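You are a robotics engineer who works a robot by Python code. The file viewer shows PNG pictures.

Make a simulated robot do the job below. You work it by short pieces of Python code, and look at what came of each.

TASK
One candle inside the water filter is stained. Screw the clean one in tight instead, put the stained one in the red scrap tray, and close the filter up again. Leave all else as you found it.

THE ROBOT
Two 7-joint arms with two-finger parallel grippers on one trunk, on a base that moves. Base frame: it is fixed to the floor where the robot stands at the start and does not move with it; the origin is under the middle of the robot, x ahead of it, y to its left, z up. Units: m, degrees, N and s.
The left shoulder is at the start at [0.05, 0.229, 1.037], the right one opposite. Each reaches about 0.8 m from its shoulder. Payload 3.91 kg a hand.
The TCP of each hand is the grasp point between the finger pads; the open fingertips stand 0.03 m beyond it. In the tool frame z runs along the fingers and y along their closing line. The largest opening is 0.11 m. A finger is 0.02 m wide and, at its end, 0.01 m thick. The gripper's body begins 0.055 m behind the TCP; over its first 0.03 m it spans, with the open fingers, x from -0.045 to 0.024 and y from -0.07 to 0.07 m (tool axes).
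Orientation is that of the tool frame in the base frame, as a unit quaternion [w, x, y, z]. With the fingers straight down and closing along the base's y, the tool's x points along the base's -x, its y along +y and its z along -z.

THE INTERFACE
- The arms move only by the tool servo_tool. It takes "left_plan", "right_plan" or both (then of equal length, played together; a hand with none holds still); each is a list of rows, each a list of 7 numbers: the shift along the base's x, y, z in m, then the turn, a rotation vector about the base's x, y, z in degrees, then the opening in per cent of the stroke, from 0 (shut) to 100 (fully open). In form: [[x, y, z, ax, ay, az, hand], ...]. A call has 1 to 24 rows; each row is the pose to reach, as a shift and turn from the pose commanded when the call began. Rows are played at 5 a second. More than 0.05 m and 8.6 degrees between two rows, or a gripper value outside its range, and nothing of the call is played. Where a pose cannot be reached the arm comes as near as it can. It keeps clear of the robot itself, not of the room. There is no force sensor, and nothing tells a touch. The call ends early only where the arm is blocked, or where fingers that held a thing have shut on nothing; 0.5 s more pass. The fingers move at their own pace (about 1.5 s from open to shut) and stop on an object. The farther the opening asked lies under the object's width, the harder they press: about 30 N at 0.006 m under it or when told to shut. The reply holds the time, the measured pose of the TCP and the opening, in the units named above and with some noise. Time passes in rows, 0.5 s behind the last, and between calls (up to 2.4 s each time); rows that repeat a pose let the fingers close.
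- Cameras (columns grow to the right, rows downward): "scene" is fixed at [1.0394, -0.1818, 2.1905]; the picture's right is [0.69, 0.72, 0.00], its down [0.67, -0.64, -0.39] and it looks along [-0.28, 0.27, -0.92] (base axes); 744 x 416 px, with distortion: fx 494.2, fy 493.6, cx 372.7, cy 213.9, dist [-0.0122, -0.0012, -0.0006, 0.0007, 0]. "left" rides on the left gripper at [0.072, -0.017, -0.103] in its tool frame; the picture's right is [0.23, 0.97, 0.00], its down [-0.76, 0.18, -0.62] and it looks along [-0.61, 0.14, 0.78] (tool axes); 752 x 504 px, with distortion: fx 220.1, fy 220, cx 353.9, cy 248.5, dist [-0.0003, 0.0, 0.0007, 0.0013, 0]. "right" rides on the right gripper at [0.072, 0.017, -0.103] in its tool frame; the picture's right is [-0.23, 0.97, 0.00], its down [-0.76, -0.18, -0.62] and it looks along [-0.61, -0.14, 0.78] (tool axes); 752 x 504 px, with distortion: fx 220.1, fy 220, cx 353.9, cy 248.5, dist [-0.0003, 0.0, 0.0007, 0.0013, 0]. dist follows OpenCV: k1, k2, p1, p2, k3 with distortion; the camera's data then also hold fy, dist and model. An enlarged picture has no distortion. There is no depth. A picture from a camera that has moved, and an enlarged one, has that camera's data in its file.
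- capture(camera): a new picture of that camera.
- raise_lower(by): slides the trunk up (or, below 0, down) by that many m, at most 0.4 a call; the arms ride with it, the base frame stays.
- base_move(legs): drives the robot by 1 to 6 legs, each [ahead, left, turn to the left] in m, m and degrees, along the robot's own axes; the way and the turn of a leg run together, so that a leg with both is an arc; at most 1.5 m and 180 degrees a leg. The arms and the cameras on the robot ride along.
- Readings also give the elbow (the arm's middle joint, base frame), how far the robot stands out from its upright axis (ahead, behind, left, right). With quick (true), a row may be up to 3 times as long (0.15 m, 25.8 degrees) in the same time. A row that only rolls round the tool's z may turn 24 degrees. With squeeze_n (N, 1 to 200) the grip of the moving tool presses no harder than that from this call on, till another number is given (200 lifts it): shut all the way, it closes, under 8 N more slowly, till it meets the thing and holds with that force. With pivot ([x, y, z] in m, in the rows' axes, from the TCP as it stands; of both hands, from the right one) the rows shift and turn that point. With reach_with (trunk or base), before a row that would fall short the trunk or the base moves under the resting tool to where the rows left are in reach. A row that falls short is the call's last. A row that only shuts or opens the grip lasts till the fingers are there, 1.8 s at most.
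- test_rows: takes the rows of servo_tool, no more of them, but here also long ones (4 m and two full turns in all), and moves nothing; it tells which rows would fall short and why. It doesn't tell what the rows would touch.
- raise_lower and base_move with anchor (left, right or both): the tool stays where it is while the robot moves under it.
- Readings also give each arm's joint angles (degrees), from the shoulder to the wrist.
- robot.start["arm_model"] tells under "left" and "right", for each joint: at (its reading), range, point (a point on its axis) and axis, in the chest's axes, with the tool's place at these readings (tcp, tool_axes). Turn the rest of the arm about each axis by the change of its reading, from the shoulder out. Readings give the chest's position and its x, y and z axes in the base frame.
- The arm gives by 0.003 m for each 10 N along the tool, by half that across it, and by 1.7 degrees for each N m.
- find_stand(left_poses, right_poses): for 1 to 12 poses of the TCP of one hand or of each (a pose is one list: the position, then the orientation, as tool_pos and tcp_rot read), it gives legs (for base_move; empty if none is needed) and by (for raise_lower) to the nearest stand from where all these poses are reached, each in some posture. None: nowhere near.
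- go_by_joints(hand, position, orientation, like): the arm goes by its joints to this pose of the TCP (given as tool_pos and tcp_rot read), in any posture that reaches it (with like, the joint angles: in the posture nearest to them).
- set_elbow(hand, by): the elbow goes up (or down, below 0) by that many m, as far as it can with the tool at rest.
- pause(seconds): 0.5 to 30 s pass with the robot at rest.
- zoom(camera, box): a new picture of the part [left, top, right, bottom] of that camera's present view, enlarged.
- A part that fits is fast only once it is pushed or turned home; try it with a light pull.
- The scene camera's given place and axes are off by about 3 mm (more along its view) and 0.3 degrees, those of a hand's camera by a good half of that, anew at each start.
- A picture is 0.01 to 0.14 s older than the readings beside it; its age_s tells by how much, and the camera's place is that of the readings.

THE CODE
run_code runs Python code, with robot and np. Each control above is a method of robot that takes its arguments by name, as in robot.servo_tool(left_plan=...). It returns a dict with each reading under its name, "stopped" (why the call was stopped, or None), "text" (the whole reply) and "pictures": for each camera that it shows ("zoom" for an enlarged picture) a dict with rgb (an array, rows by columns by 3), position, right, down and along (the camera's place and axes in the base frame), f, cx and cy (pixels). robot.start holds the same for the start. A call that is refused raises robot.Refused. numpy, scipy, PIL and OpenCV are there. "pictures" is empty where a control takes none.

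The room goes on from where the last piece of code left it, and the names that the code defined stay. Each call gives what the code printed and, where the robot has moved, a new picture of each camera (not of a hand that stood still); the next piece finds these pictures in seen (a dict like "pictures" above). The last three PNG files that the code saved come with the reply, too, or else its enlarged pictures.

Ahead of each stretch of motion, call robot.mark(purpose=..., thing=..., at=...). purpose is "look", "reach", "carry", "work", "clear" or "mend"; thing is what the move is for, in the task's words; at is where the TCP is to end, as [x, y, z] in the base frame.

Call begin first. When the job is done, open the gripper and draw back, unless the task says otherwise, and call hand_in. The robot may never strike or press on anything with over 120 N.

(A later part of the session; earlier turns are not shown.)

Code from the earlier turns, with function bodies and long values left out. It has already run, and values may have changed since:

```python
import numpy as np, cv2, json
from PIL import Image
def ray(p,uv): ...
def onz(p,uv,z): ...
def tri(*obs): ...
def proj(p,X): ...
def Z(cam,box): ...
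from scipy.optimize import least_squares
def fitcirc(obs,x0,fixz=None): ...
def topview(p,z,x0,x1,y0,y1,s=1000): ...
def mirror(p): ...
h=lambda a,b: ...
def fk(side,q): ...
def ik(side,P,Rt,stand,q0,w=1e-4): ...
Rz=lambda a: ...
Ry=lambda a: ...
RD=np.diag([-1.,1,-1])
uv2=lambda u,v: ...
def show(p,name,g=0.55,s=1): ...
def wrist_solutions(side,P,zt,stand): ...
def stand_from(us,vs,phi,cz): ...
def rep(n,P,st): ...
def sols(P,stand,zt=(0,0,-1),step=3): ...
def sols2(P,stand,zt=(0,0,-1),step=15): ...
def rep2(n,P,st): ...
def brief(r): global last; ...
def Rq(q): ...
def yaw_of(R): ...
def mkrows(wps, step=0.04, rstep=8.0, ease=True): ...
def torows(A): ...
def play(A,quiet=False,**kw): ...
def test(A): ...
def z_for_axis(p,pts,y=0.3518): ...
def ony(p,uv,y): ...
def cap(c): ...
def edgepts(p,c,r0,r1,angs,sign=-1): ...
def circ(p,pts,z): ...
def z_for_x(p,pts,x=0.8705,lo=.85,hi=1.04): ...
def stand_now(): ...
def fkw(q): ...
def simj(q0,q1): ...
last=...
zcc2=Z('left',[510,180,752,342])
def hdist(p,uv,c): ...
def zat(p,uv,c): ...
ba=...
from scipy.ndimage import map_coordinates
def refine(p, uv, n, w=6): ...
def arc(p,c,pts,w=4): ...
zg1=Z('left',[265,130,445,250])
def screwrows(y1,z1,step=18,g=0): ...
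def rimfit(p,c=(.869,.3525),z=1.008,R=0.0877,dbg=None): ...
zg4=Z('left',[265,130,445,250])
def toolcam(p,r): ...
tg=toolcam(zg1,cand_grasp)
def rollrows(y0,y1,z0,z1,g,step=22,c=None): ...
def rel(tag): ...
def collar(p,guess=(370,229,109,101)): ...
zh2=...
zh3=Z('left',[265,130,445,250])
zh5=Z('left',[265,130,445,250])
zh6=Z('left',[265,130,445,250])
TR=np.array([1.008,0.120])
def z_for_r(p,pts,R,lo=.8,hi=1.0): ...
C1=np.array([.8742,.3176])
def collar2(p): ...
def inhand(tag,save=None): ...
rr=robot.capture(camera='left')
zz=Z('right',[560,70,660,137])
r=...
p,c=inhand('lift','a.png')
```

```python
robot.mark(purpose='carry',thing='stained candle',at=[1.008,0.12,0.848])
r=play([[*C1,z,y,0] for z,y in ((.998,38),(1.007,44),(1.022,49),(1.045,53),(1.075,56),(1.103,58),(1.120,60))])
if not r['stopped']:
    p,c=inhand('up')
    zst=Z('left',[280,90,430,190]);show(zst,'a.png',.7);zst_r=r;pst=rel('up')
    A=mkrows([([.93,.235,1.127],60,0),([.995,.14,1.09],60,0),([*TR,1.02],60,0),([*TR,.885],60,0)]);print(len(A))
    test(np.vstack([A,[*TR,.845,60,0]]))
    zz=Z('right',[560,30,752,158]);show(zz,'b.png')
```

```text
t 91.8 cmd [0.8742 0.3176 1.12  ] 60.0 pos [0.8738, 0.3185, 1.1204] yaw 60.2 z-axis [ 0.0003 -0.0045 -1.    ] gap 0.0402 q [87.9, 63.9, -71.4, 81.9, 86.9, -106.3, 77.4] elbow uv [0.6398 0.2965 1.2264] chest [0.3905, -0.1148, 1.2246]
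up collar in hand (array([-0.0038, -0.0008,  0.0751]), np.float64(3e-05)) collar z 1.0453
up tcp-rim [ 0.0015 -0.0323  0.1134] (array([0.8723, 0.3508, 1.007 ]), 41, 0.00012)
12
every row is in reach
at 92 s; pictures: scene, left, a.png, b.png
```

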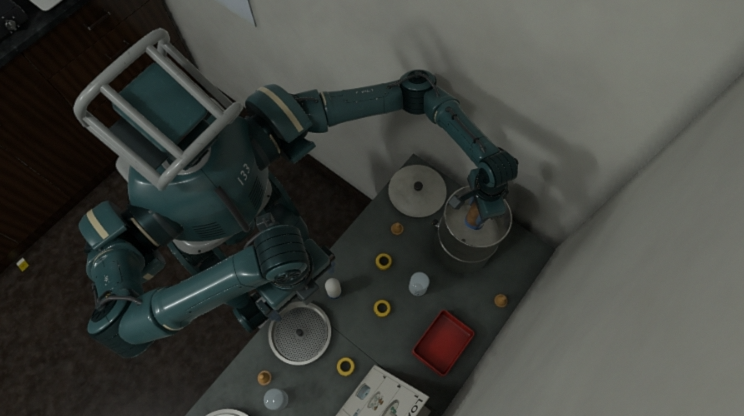

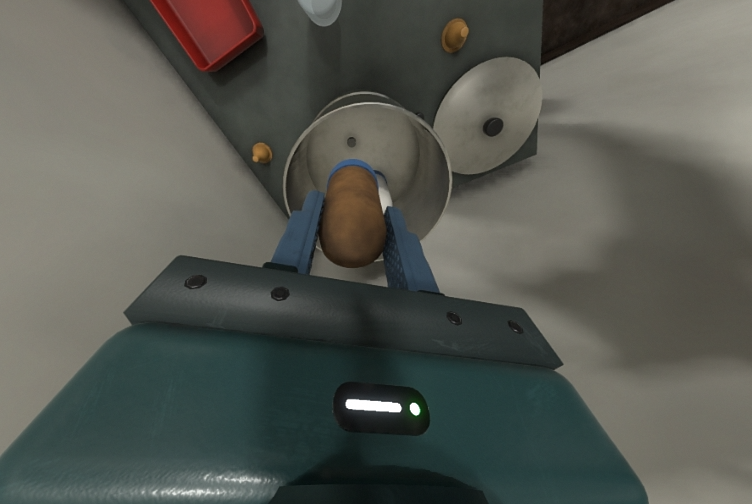

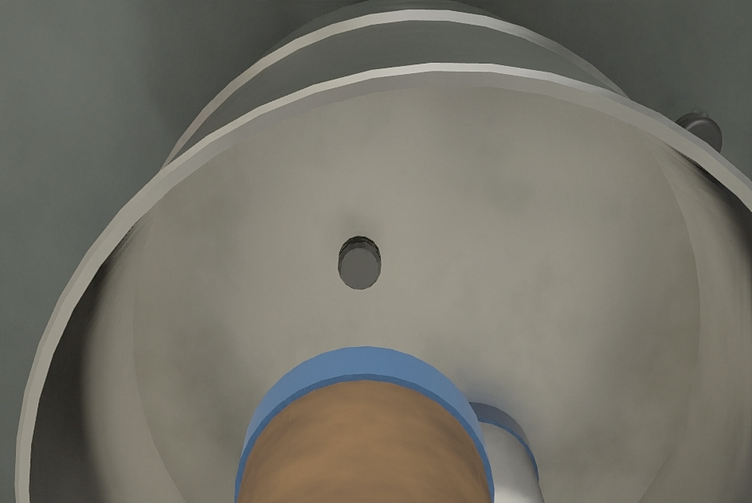

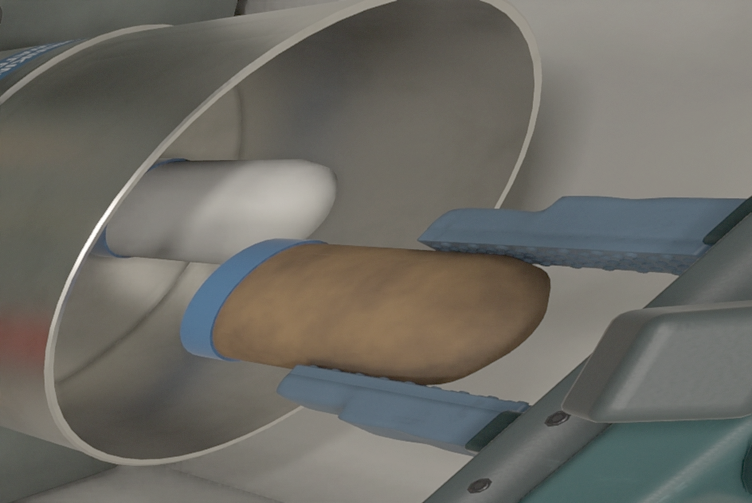

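```python
for p,l in ba[:2]: print('clean base',z_for_r(p,l,.022,.7,.8))
print('clean collar',z_for_r(zcc2,[(98,185),(108,152),(146,108),(208,67),(265,54),(302,59)],.022,.7,.8))
r=play(A)
p,c=inhand('tray')
ztt=Z('left',[230,60,500,240]);show(ztt,'a.png',.7)
zz=Z('right',[380,120,506,204]);show(zz,'b.png')
```

```text
clean base [ 0.7091 -0.0227  0.7591  0.022   0.0001]
clean base [ 0.7076 -0.0198  0.7575  0.022   0.0001]
clean collar [ 0.7075 -0.02    0.7722  0.022   0.0003]
t 94.7 cmd [1.008 0.12  0.885] 60.0 pos [1.0071, 0.12, 0.8861] yaw 60.0 z-axis [ 0.003  -0.0052 -1.    ] gap 0.0402 q [71.5, 19.7, -79.2, 39.7, 75.7, -79.3, 79.6] elbow uv [0.7454 0.0994 1.1367] chest [0.391, -0.1144, 1.2251]
tray collar in hand (array([-0.0031, -0.0008,  0.073 ]), np.float64(0.00017)) collar z 0.8131
at 95 s; pictures: scene, left, a.png, b.png
```

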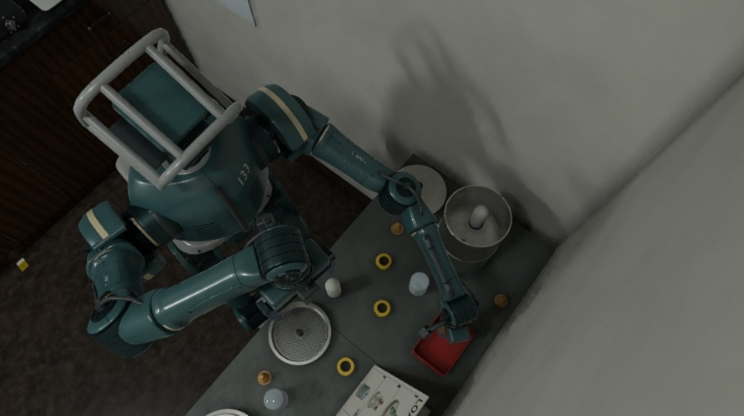

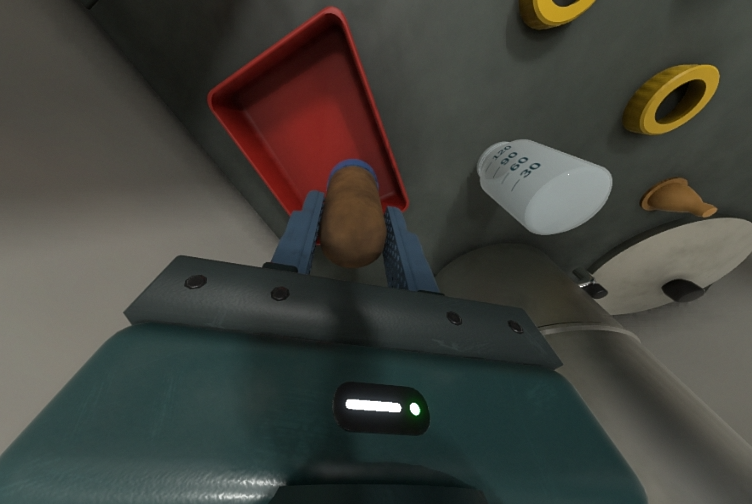

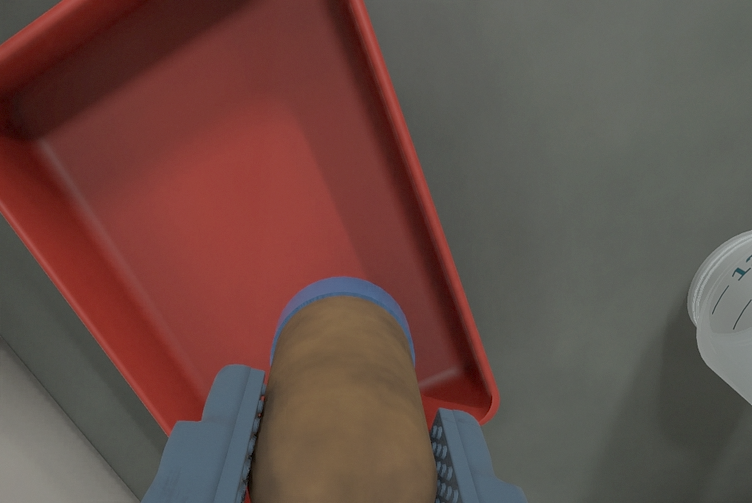

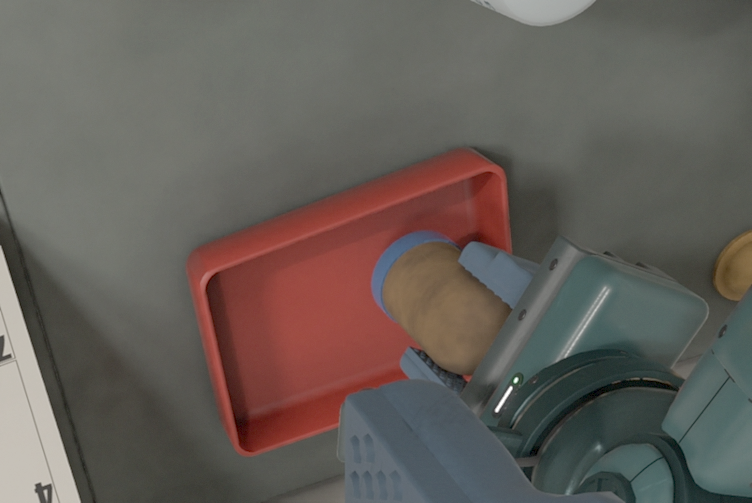

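```python
TR2=TR+[0,-0.004]
r=play([[*TR2,z,60,0] for z in (.876,.864,.855,.850,.8475)])
if r['left_tool_pos'][2]<0.8492: r=play([[*TR2,.845,60,0]])
p,c=inhand('set','a.png')
```

```text
t 95.9 cmd [1.008  0.116  0.8475] 60.0 pos [1.0072, 0.1168, 0.8486] yaw 60.0 z-axis [ 0.0013 -0.0062 -1.    ] gap 0.0402 q [68.7, 15.2, -78.7, 31.0, 74.9, -75.2, 75.6] elbow uv [0.7423 0.0733 1.1212] chest [0.3907, -0.1146, 1.2252]
t 96.4 cmd [1.008 0.116 0.845] 60.0 pos [1.0074, 0.1168, 0.8485] yaw 60.0 z-axis [ 0.0013 -0.0062 -1.    ] gap 0.0402 q [68.8, 14.6, -78.6, 29.9, 75.0, -75.2, 75.0] elbow uv [0.7427 0.0704 1.1162] chest [0.3898, -0.1148, 1.2254]
set collar in hand (array([-0.003 ,  0.0003,  0.0712]), np.float64(0.00023)) collar z 0.7773
at 96 s; pictures: scene, left, a.png
```

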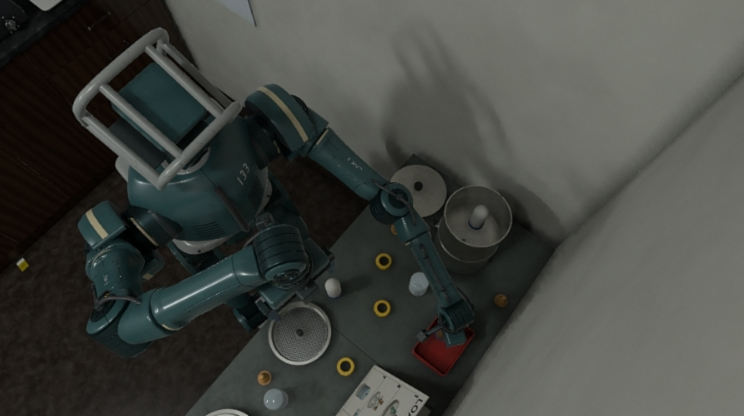

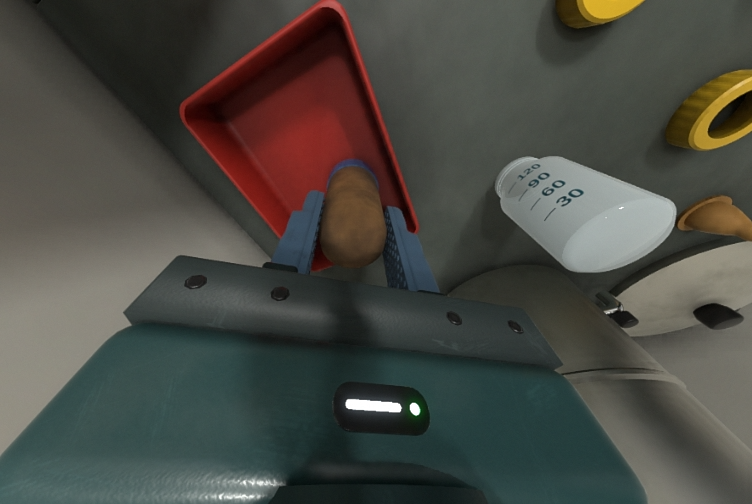

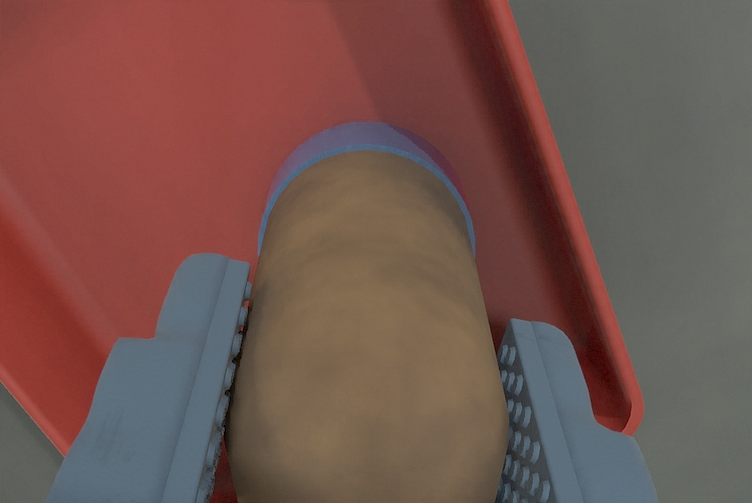

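```python
robot.mark(purpose='clear',thing='stained candle',at=[*map(float,TR2),0.91])
r=play([[*TR2,.847,60,0],[*TR2,.847,60,58]])
CC=np.array([.7085,-.0235])
A=mkrows([([*TR2,.91],60,58),([.96,.085,.945],60,58),([.76,-.01,.935],60,58),([*CC,.90],60,58)]);print(len(A))
if test(np.vstack([A,[*CC,.843,60,58]])):
    robot.mark(purpose='reach',thing='clean candle',at=[*map(float,CC),0.843])
    r=play(A)
    zq=Z('left',[270,105,450,225]);show(zq,'a.png',.8);zq_r=r
    zz=Z('scene',[400,300,500,385]);show(zz,'b.png')
```

```text
t 97.3 cmd [1.008 0.116 0.847] 60.0 pos [1.0085, 0.1158, 0.8458] yaw 60.0 z-axis [-0.0052 -0.003  -1.    ] gap 0.064 q [68.7, 14.3, -78.5, 29.3, 74.9, -75.0, 74.8] elbow uv [0.7403 0.0698 1.1187] chest [0.3901, -0.1139, 1.2257]
12
every row is in reach
t 100.2 cmd [ 0.7085 -0.0235  0.9   ] 60.0 pos [0.7086, -0.0237, 0.8995] yaw 60.2 z-axis [ 0.001  -0.0017 -1.    ] gap 0.064 q [60.8, 34.7, -87.5, 122.0, 62.0, -90.4, 146.6] elbow uv [0.706  0.1779 1.0966] chest [0.39, -0.114, 1.2253]
at 100 s; pictures: scene, left, a.png, b.png
```

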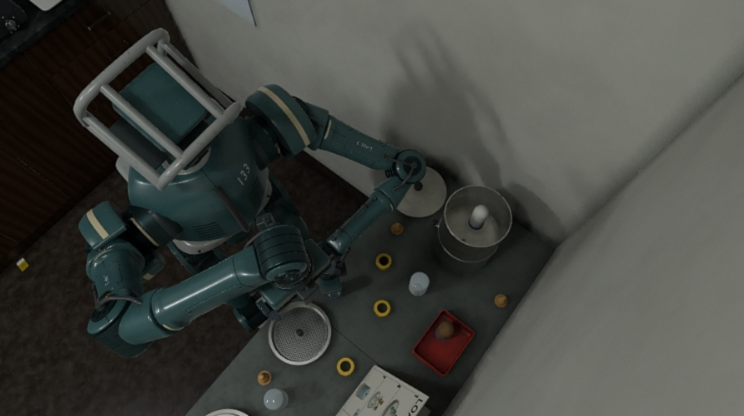

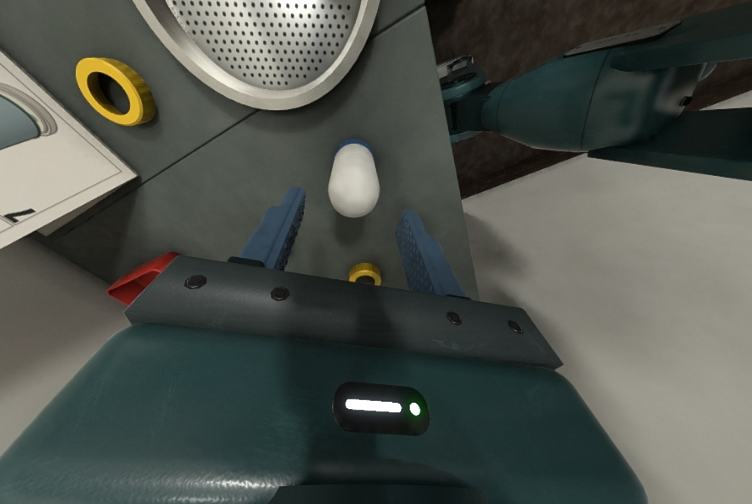

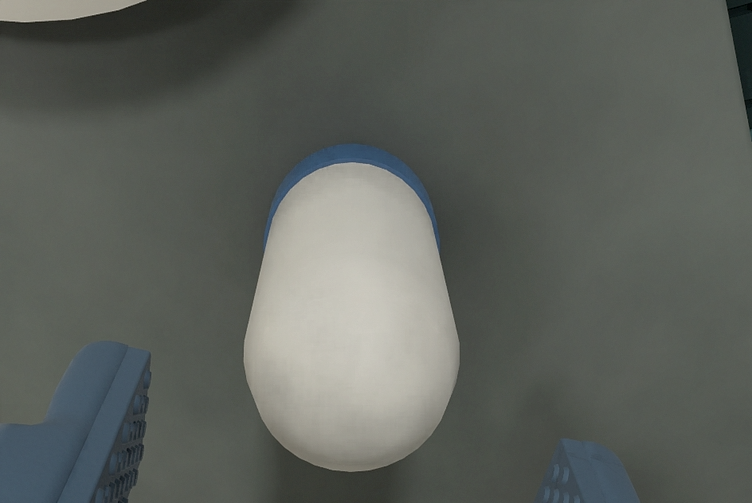

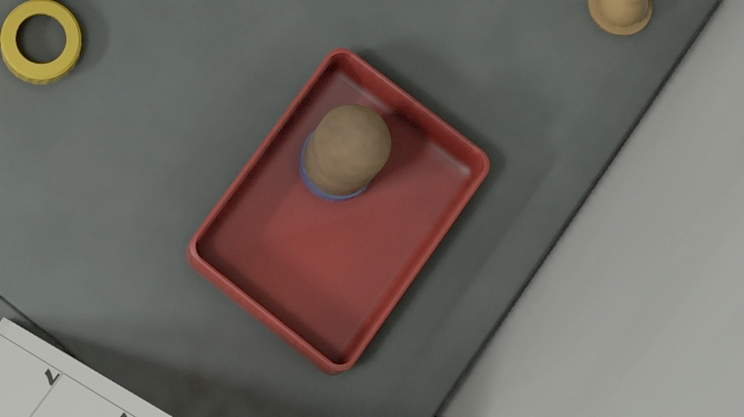

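```python
def ringfit(p,tp,X0,R,a0=-80,a1=80,w=3):
    # circle of radius R square to the tool's z, seen on the camera's side; result in the tool frame
    X=np.array(X0,float)
    for it,ww in enumerate((w,2,1.5)):
        base=np.arctan2(tp['position'][1]-X[1],tp['position'][0]-X[0]);an=base+np.radians(np.arange(a0,a1+1,4))
        P=X+R*np.c_[np.cos(an),np.sin(an),0*an];uv=proj(tp,P);n=uv-proj(tp,X)
        pts=[refine(p,a,b,ww) for a,b in zip(uv,n)]
        f=lambda q:np.array([np.hypot(*(onz(tp,u,q[2])[:2]-q[:2]))-R for u in pts])
        s=least_squares(f,X,loss='cauchy',f_scale=1e-4);X=s.x
    return X,round(float(np.median(abs(s.fun))),5)
pin=[refine(zh6,(369+103*np.cos(a),237+97*np.sin(a)),(np.cos(a),np.sin(a)),1.5) for a in np.radians(np.arange(200,341,5))];print('body radius',circ(tg,pin,.0753))
tq=toolcam(zq,zq_r)
pts=arc(zq,(352,245),[(272,225),(283,197),(310,173),(352,162),(395,174),(420,198),(432,225)],3)
X0=z_for_r(tq,pts,.0208,.05,.2);print(X0)
Xc=ringfit(zq,tq,X0[:3],.0208,-70,70);print(Xc, 'z',zq_r['left_tool_pos'][2]-Xc[0][2])
pb=arc(zq,(352,230),[(272,205),(285,178),(315,152),(352,143),(392,153),(420,180),(433,208)],3)
print('foot',z_for_r(tq,pb,.022,.05,.2))
```

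```text
body radius [-0.002  -0.0006  0.0753  0.021   0.    ]
[ 0.0001 -0.0017  0.1276  0.0208  0.    ]
(array([ 0.0002, -0.0018,  0.1271]), 3e-05) z 0.7724421430436761
foot [-0.0003 -0.0017  0.1426  0.022   0.    ]
at 100 s; pictures: none, as the robot has not moved
```

```python
CC=np.array([.7089,-.0251])
robot.mark(purpose='reach',thing='clean candle',at=[*map(float,CC),0.8425])
r=play([[*CC,z,60,g] for z,g in ((.894,58),(.880,55),(.862,52),(.849,52),(.8425,52))])
BOX=[265,130,445,250]
zc0=Z('left',BOX);show(zc0,'a.png',.8)
def white_ring(p):
    g=cv2.GaussianBlur(p['rgb'][...,0].astype(np.float32),(0,0),1);pts=[]
    for a in np.radians(np.arange(205,336,10)):
        t=np.arange(70,135,.5);v=map_coordinates(g,[242+t*np.sin(a),370+t*np.cos(a)],order=1);i=np.argmin(np.gradient(v));pts.append((370+t[i]*np.cos(a),242+t[i]*np.sin(a)))
    X0=z_for_r(tg,pts,.021,.03,.15);return ringfit(p,tg,X0[:3],.021,-72,72,2)
Xw=white_ring(zc0);print('open',Xw)
if abs(Xw[0][0]+.0017)<.0015 and abs(Xw[0][1]+.0006)<.002:
    r=play([[*CC,.8425,60,0]],squeeze_n=45);zc1=Z('left',BOX);show(zc1,'b.png',.8);print('shut',white_ring(zc1))
```

```text
t 101.6 cmd [ 0.7089 -0.0251  0.8425] 60.0 pos [0.7098, -0.0255, 0.842] yaw 60.2 z-axis [ 0.001  -0.0017 -1.    ] gap 0.0574 q [56.2, 33.7, -92.2, 115.6, 55.3, -83.7, 144.4] elbow uv [0.6947 0.1748 1.0751] chest [0.39, -0.114, 1.2257]
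open (array([-0.0008,  0.0003,  0.0735]), 2e-05)
t 102.9 cmd [ 0.7089 -0.0251  0.8425] 60.0 pos [0.7096, -0.0255, 0.8421] yaw 60.2 z-axis [ 0.001  -0.0017 -1.    ] gap 0.0404 q [56.1, 33.6, -92.1, 115.6, 55.4, -83.8, 144.4] elbow uv [0.6947 0.1748 1.0751] chest [0.39, -0.114, 1.2257]
shut (array([-0.0009, -0.0007,  0.0735]), 3e-05)
at 103 s; pictures: scene, left, a.png, b.png
```

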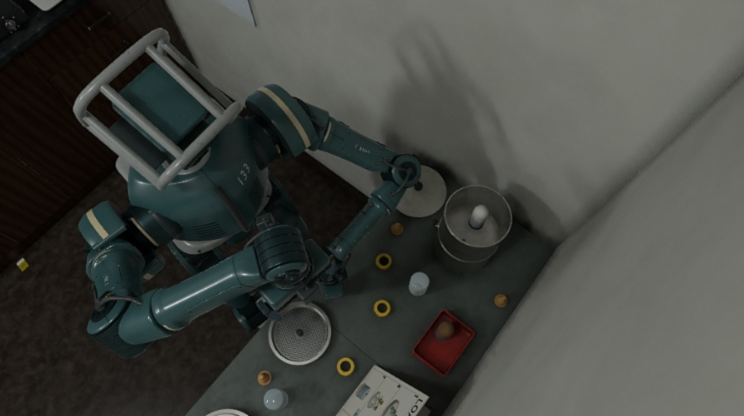

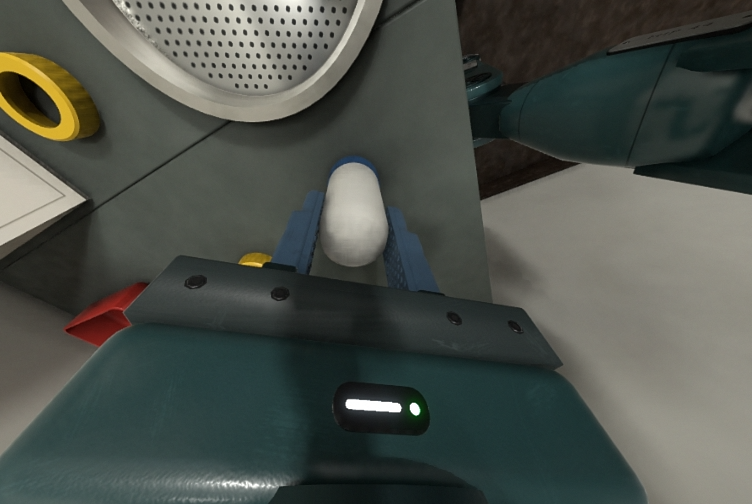

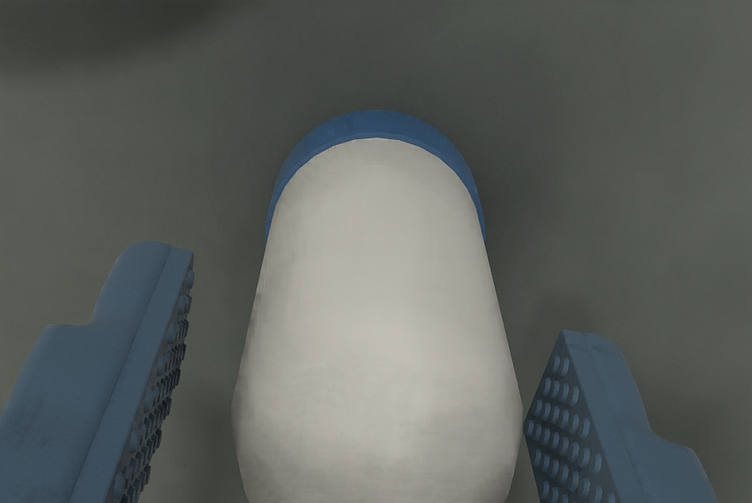

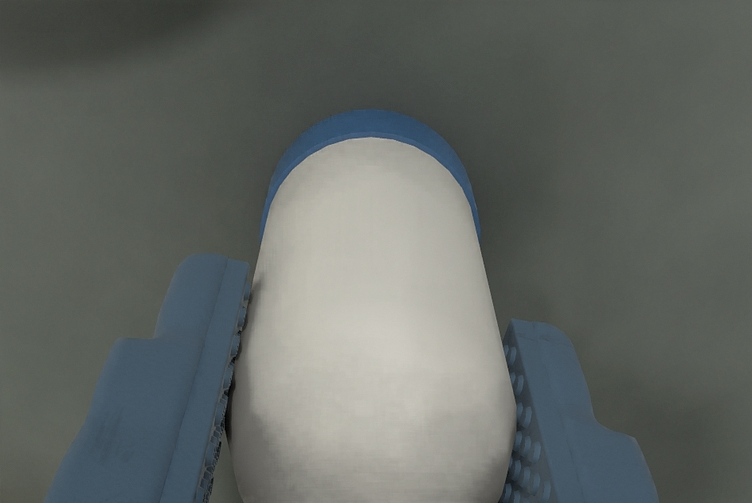

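```python
AX=np.array([.8741,.3177])
off=lambda yaw,e=.0008:(Rz(yaw)@RD@np.array([e,0,0]))[:2]
C2=AX-off(148)+[.0003,0]
A=mkrows([([*CC,.885],62,0),([.78,.10,1.03],95,0),([.84,.22,1.127],128,0),([*C2,1.115],148,0)]);print(len(A),C2)
if test(np.vstack([A,[*C2,.97,148,0]])):
    robot.mark(purpose='carry',thing='clean candle',at=[*map(float,C2),0.972])
    r=play(A)
    zc2_=Z('left',BOX);print(white_ring(zc2_))
    zst2=Z('left',[290,110,416,194]);show(zst2,'a.png',.7);zst2_r=r
    print('stud earlier',[onz(zst,(360,268),z) for z in (.892,.896)],onz(zst,(359.5,257),.882))
    print(proj(zst2,[[*AX,.882],[*AX,.894]]))
```

```text
14 [0.8737 0.3181]
every row is in reach
t 106.2 cmd [0.8737 0.3181 1.115 ] 148.0 pos [0.8732, 0.319, 1.1139] yaw 148.1 z-axis [ 0.0055  0.0047 -1.    ] gap 0.0404 q [83.2, 63.7, -65.1, 82.7, 84.1, -108.0, 165.5] elbow uv [0.6443 0.3006 1.2089] chest [0.3905, -0.1138, 1.2223]
(array([-0.0009, -0.0007,  0.0733]), 2e-05)
stud earlier [array([0.8793, 0.3172, 0.892 ]), array([0.879 , 0.3163, 0.896 ])] [0.8794 0.3165 0.882 ]
[[388.2062 184.8652]
 [388.2271 197.162 ]]
at 106 s; pictures: scene, left, a.png
```

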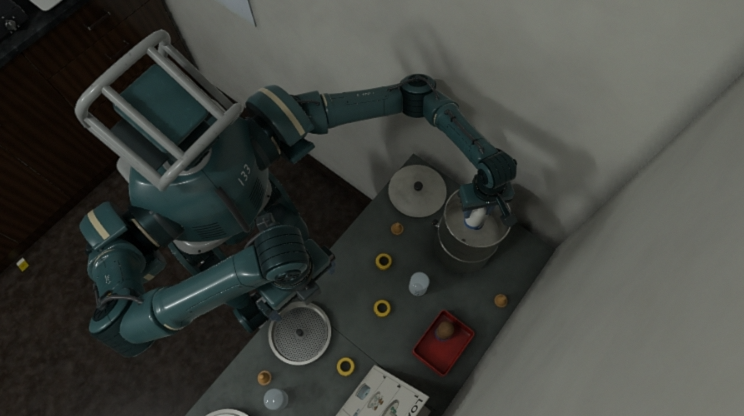

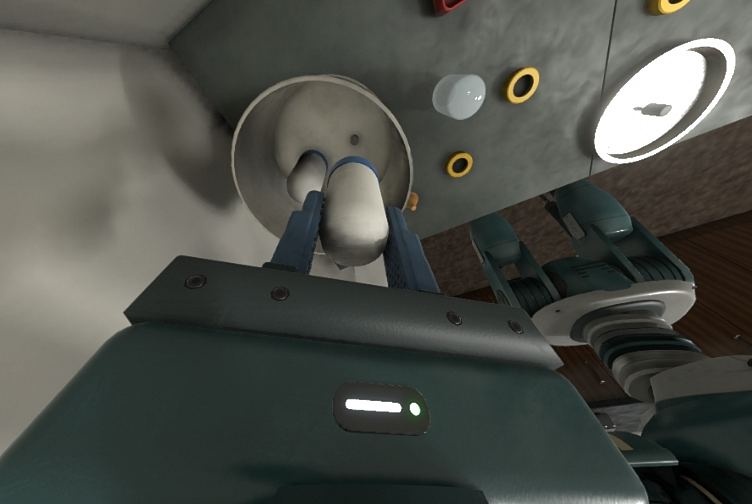

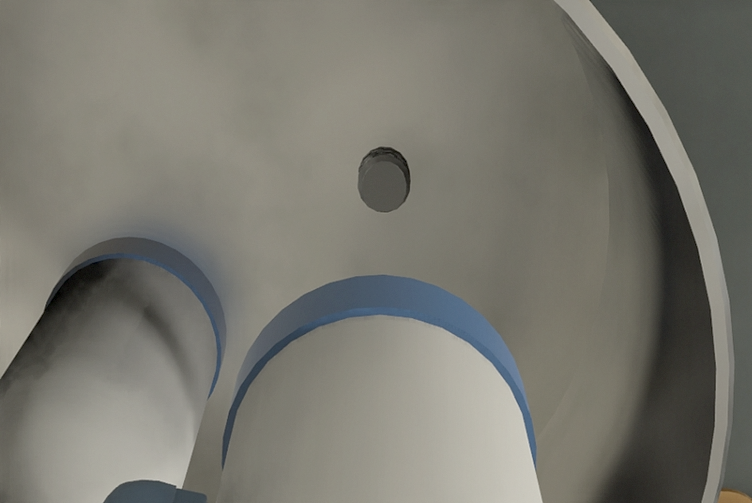

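```python
r=play([[*C2,z,148,0] for z in (1.108,1.088,1.058,1.028,1.005,.993)])
zn=Z('left',BOX);show(zn,'a.png',.7);pn=rel('above stud')
Xh=white_ring(zn)[0];print(Xh)
def nb(p,dz=0):
    X0=(Rz(148)@RD).T@np.array([-0.0099,0.0707,0])+[-.0017,-.0006,0];X0[2]=0.0885+dz
    return ringfit(p,tg,X0,.022,-35,40,6)
for n,p,dz,own in (('330',zg4,0.001,(-.0007,-.001)),('660',zh3,.0025,None),('990',zh5,.0035,None)):
    X=nb(p,dz);o=collar2(p)[0];print(n,X,o,X[0]-o)
X=nb(zn,.023);print('now',X,X[0]-Xh)
```

```text
t 107.8 cmd [0.8737 0.3181 0.993 ] 148.0 pos [0.8734, 0.3185, 0.9907] yaw 148.1 z-axis [ 0.0055  0.0047 -1.    ] gap 0.0404 q [69.0, 65.2, -69.1, 84.4, 81.0, -90.5, 165.6] elbow uv [0.6276 0.3032 1.1812] chest [0.3911, -0.1139, 1.2263]
above stud tcp-rim [ 0.0028 -0.0324 -0.0183] (array([0.8706, 0.3509, 1.009 ]), 39, 0.0001)
[-0.0236  0.0006  0.1268]
330 (array([-0.0466, -0.0554,  0.0896]), 2e-05) [-0.0007 -0.001   0.0752] [-0.0459 -0.0545  0.0144]
660 (array([-0.0414, -0.0536,  0.0814]), 5e-05) [-0.0004 -0.0007  0.0743] [-0.041  -0.0529  0.0071]
990 (array([-0.0485, -0.0559,  0.0958]), 2e-05) [-0.0011 -0.0007  0.0741] [-0.0474 -0.0552  0.0216]
now (array([-0.0477, -0.0537,  0.1144]), 3e-05) [-0.024  -0.0543 -0.0124]
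at 108 s; pictures: scene, left, a.png
```

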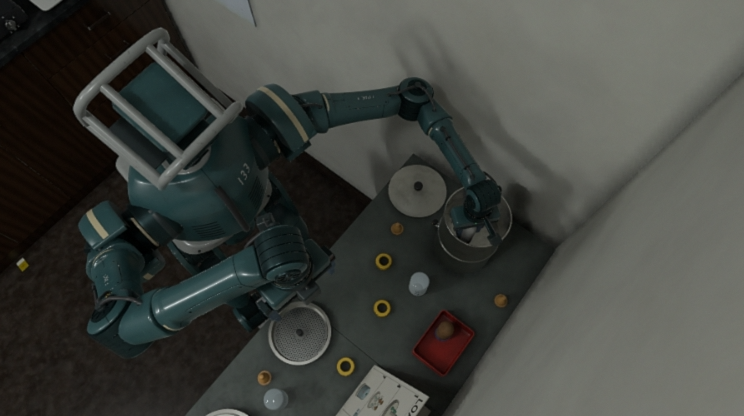

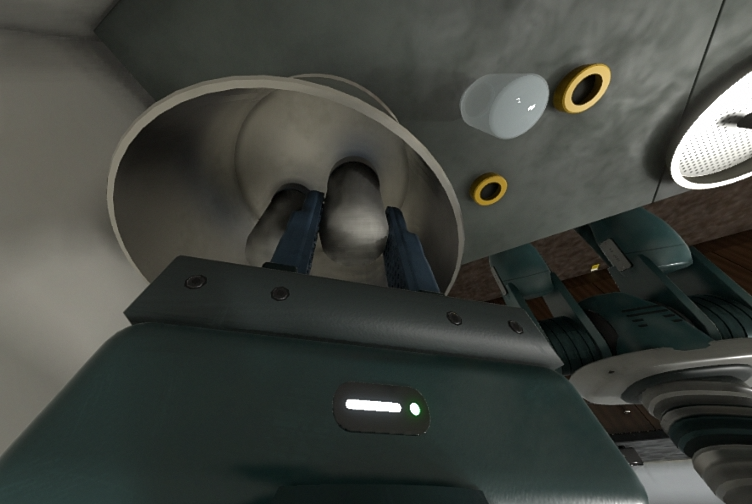

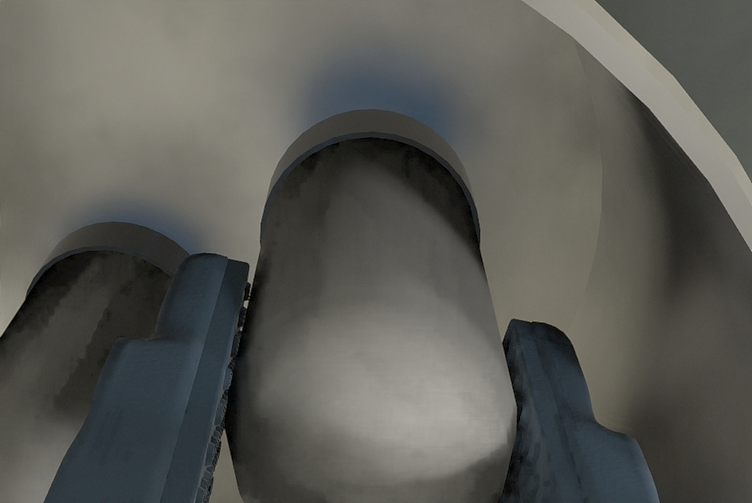

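```python
C3=C2+[.0006,-.0024]
r=play([[*C3,z,148,0] for z in (.990,.985,.980,.976,.973,.971)])
zn=Z('left',BOX);show(zn,'a.png',.7);pn=rel('seated')
def nbrel(p):
    o=collar2(p);d=last['left_tool_pos'][2]-.8813;X=nb(p,d-.0885)[0];c=tg['position'];X=c+(X-c)*(d-c[2])/(X[2]-c[2]);print('own',o,'collar z %.4f'%(last['left_tool_pos'][2]-o[0][2]),'neighbour',X-o[0])
nbrel(zn)
```

```text
t 109.3 cmd [0.8743 0.3157 0.971 ] 148.0 pos [0.8748, 0.3162, 0.9728] yaw 148.1 z-axis [ 0.0069  0.0022 -1.    ] gap 0.0402 q [67.1, 64.2, -69.5, 82.9, 80.2, -88.2, 165.2] elbow uv [0.6302 0.3018 1.175 ] chest [0.3908, -0.1142, 1.2264]
seated tcp-rim [ 0.0043 -0.0361 -0.0361] (array([0.8705, 0.3523, 1.0089]), 31, 8e-05)
own (array([-0.0011, -0.0006,  0.0736]), np.float64(3e-05)) collar z 0.8992 neighbour [1.0050e+12 3.5093e+11 1.7912e-02]
at 109 s; pictures: scene, left, a.png
```

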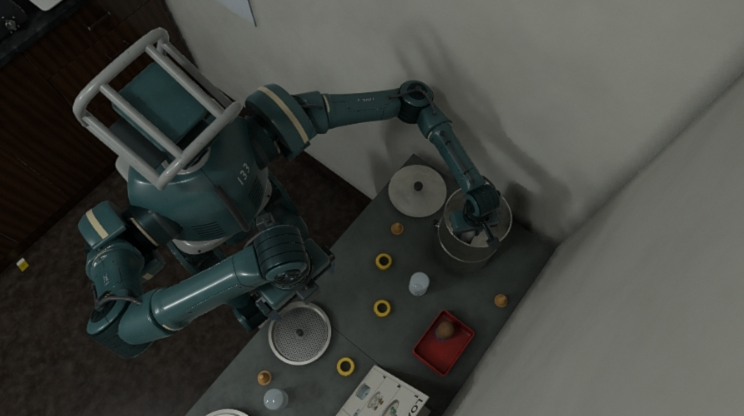

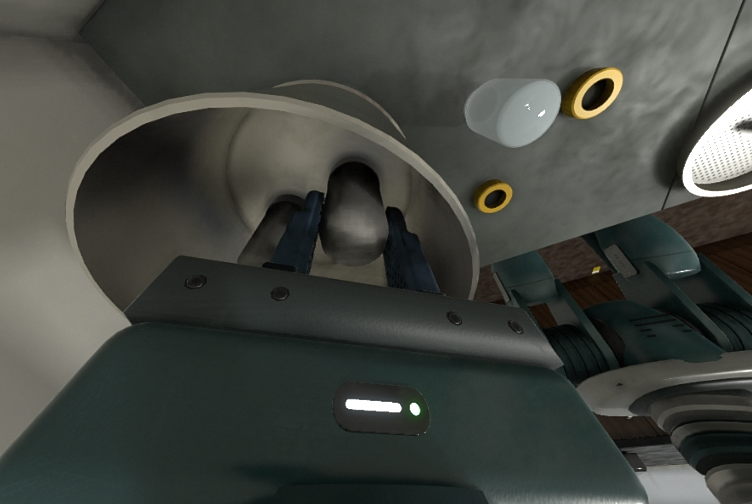

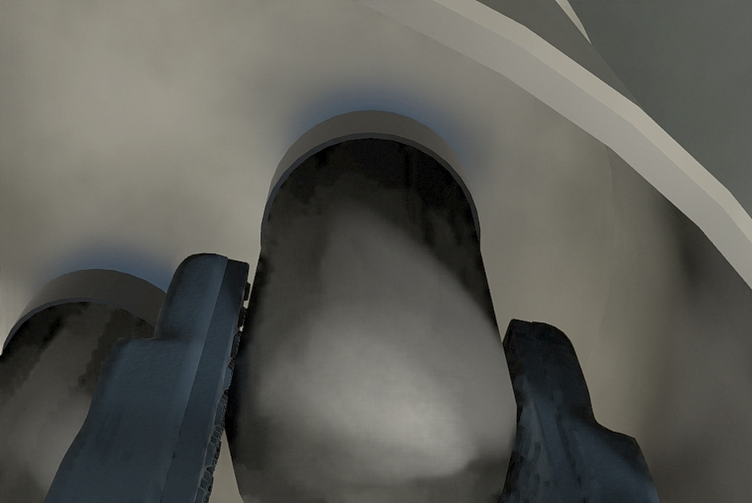

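```python
def nbfix(p,d,pts):
    pts=[refine(p,uv,np.array(uv)-np.array([80,370]),4) for uv in pts]
    X=np.array([onz(tg,u,d) for u in pts]);s=least_squares(lambda q:np.hypot(X[:,0]-q[0],X[:,1]-q[1])-.022,[-.047,-.055]);return s.x,np.std(s.fun)
print('330',nbfix(zg4,.0899,[(20,290),(45,270),(85,259),(115,263),(140,275),(160,290)]))
print('660',nbfix(zh3,.0914,[(20,286),(45,265),(85,254),(115,258),(140,269),(160,283)]))
print('990',nbfix(zh5,.0922,[(20,286),(45,266),(85,255),(115,259),(140,270),(160,284)]))
print('now',nbfix(zn,.0915,[(22,303),(45,282),(88,269),(115,271),(140,280),(160,292)]))
zz=Z('right',[560,70,660,137]);show(zz,'c.png',.5)
```

```text
330 (array([-0.0468, -0.0554]), np.float64(8.206307618858359e-05))
660 (array([-0.0463, -0.0553]), np.float64(5.5817320452832785e-05))
990 (array([-0.0468, -0.0551]), np.float64(7.326540105616919e-05))
now (array([-0.0493, -0.0526]), np.float64(8.884218010703748e-05))
at 109 s; pictures: c.png
```

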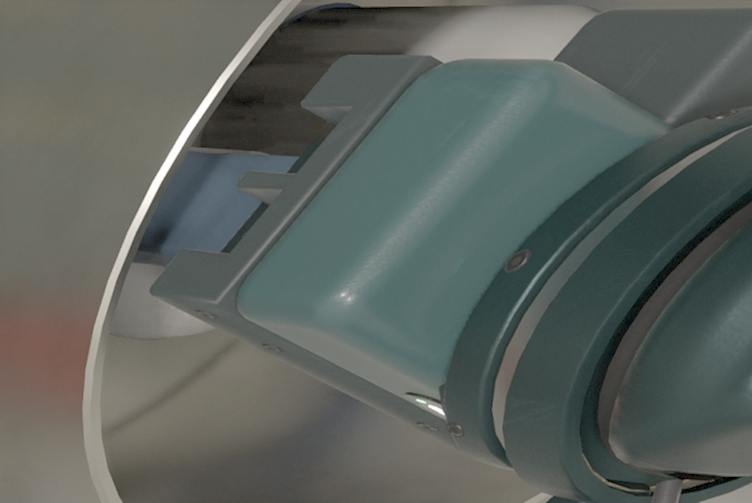

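```python
C4=C3+[-.0026,-.0003]
robot.mark(purpose='work',thing='clean candle',at=[*map(float,C4),0.968])
r=play([[*C4,.9705,148,0]])
zn=Z('left',BOX);show(zn,'a.png',.7);pn=rel('seated');print(collar2(zn))
def nbauto(p,d):
    g=cv2.GaussianBlur(p['rgb'].astype(np.float32),(0,0),1.2);g=g[...,2]-g[...,0];pts=[]
    for x,y in [(45,273),(65,265),(85,262),(100,262),(115,265),(140,275)]:
        v=np.gradient(g[y-14:y+15,x]);pts.append((x,y-14+np.argmin(v)))
    return nbfix(p,d,pts)
print(nbauto(zh5,.0922),nbauto(zn,r['left_tool_pos'][2]-.8813))
```

```text
t 109.7 cmd [0.8717 0.3154 0.9705] 148.0 pos [0.8747, 0.3163, 0.9728] yaw 148.1 z-axis [ 0.0069  0.0022 -1.    ] gap 0.0402 q [67.0, 64.4, -69.4, 83.1, 80.2, -88.1, 165.2] elbow uv [0.6304 0.3003 1.1731] chest [0.3914, -0.1143, 1.2263]
seated tcp-rim [ 0.0041 -0.036  -0.0362] (array([0.8706, 0.3523, 1.009 ]), 31, 9e-05)
(array([-0.0011, -0.0006,  0.0736]), np.float64(3e-05))
(array([-0.0468, -0.0552]), np.float64(2.0863862475536048e-05)) (array([-0.0493, -0.0526]), np.float64(5.142699800494599e-05))
at 110 s; pictures: scene, a.png
```

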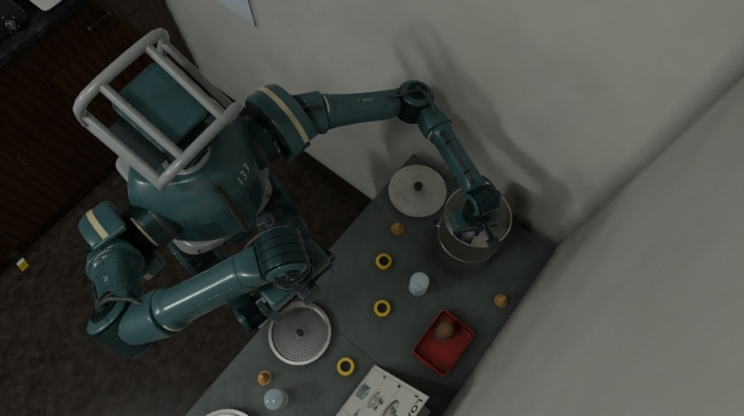

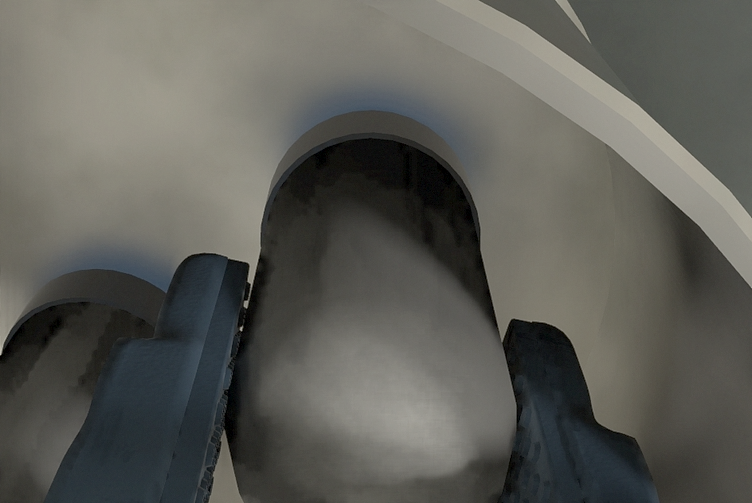

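```python
C5=np.array([.8738,.3165])
A=[[*(C4+(C5-C4)*t),.971,y,0] for t,y in ((.5,144),(1,136))]
A=np.vstack([A,rollrows(136,58,.971,.9705,0,16,C5)])
r=play(A);pn=rel('-90')
zn1=Z('left',BOX);show(zn1,'a.png',.7);print(collar2(zn1))
def phase(p):
    X=collar2(p)[0];base=np.arctan2(tg['position'][1]-X[1],tg['position'][0]-X[0]);an=base+np.radians(np.arange(-75,76,1.))
    P=X+.022*np.c_[np.cos(an),np.sin(an),0*an];uv=proj(tg,P);n=uv-proj(tg,X)
    Q=np.array([onz(tg,refine(p,a,b,1.5),X[2]) for a,b in zip(uv,n)])-X;th=np.arctan2(Q[:,1],Q[:,0]);rr=np.hypot(Q[:,0],Q[:,1]);rr=rr-np.polyval(np.polyfit(th,rr,4),th)
    c=(rr*np.exp(1j*32*th)).mean();return round(np.degrees(np.angle(c))/32,2),round(abs(c)*1e6)
print('facet phase',phase(zn),phase(zn1),'| old',phase(zg1),phase(zg4))
```

```text
t 111.7 cmd [0.8738 0.3165 0.9705] 58.0 pos [0.8773, 0.3172, 0.9728] yaw 58.4 z-axis [ 0.0012 -0.0062 -1.    ] gap 0.0401 q [68.6, 64.2, -71.4, 82.2, 81.4, -87.7, 75.1] elbow uv [0.6305 0.3019 1.1773] chest [0.3911, -0.1143, 1.2259]
-90 tcp-rim [ 0.0065 -0.0348 -0.0367] (array([0.8708, 0.352 , 1.0095]), 24, 6e-05)
(array([-0.0034,  0.    ,  0.0685]), np.float64(0.0003))
facet phase (np.float64(3.66), 3) (np.float64(2.68), 20) | old (np.float64(-4.43), 2) (np.float64(-4.44), 1)
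at 112 s; pictures: scene, left, a.png
```

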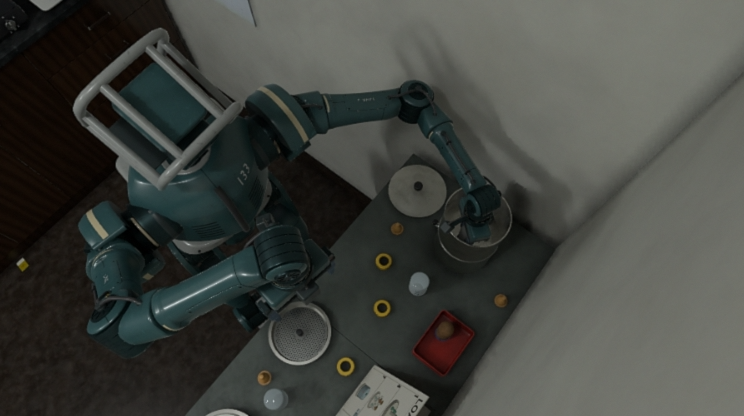

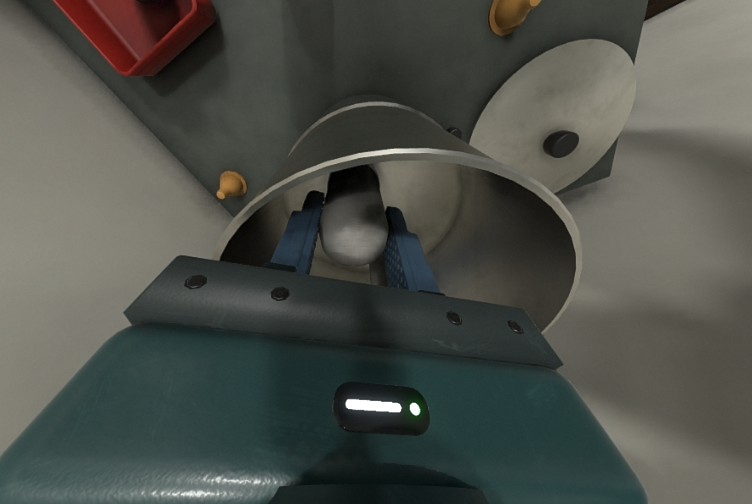

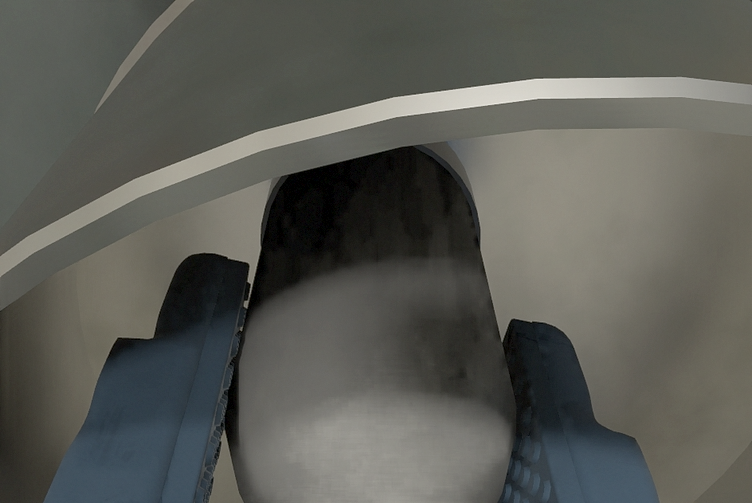

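```python
C6=np.array([.8758,.3165])
A=np.vstack([[[*C6,.9705,51,0]],rollrows(51,-32,.9705,.9703,0,18,C6)])
r=play(A);pn=rel('-180');zn2=Z('left',BOX);print(collar2(zn2),phase(zn2))
Image.fromarray(np.clip((np.hstack([zh2['rgb'],zn2['rgb']])/255.)**.6*255,0,255).astype(np.uint8)).save('a.png')
if not r['stopped'] and np.linalg.norm(np.array(r['left_tool_pos'][:2])-C6)<.0035:
    r=play(rollrows(-32,-182,.9703,.9697,0,18,C6));pn=rel('-330');zn3=Z('left',BOX);print(collar2(zn3),phase(zn3))
    Image.fromarray(np.clip((np.hstack([zh6['rgb'],zn3['rgb']])/255.)**.6*255,0,255).astype(np.uint8)).save('b.png')
ztap1=Z('right',[500,0,660,107]);show(ztap1,'c.png')
```

```text
t 113.4 cmd [0.8758 0.3165 0.9703] -32.0 pos [0.8767, 0.3154, 0.972] yaw -31.7 z-axis [-0.0063 -0.0003 -1.    ] gap 0.0401 q [71.0, 64.1, -75.0, 82.0, 82.3, -86.9, -14.7] elbow uv [0.6354 0.2999 1.1806] chest [0.3909, -0.1144, 1.2268]
-180 tcp-rim [ 0.0045 -0.0347 -0.0385] (array([0.8722, 0.3501, 1.0105]), 20, 0.00011)
(array([-0.0011, -0.0005,  0.0736]), np.float64(3e-05)) (np.float64(-5.02), 4)
t 115.8 cmd [0.8758 0.3165 0.9697] -182.0 pos [0.8757, 0.3176, 0.9723] yaw 178.1 z-axis [ 0.004   0.0019 -1.    ] gap 0.0401 q [73.5, 64.8, -78.7, 82.7, 83.3, -85.3, -164.5] elbow uv [0.6347 0.3015 1.1891] chest [0.3906, -0.1165, 1.2264]
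-330 tcp-rim [ 0.0066 -0.035  -0.037 ] (array([0.8691, 0.3526, 1.0093]), 22, 9e-05)
(array([-0.0011, -0.0005,  0.0737]), np.float64(3e-05)) (np.float64(5.34), 2)
at 116 s; pictures: scene, left, a.png, b.png, c.png
```

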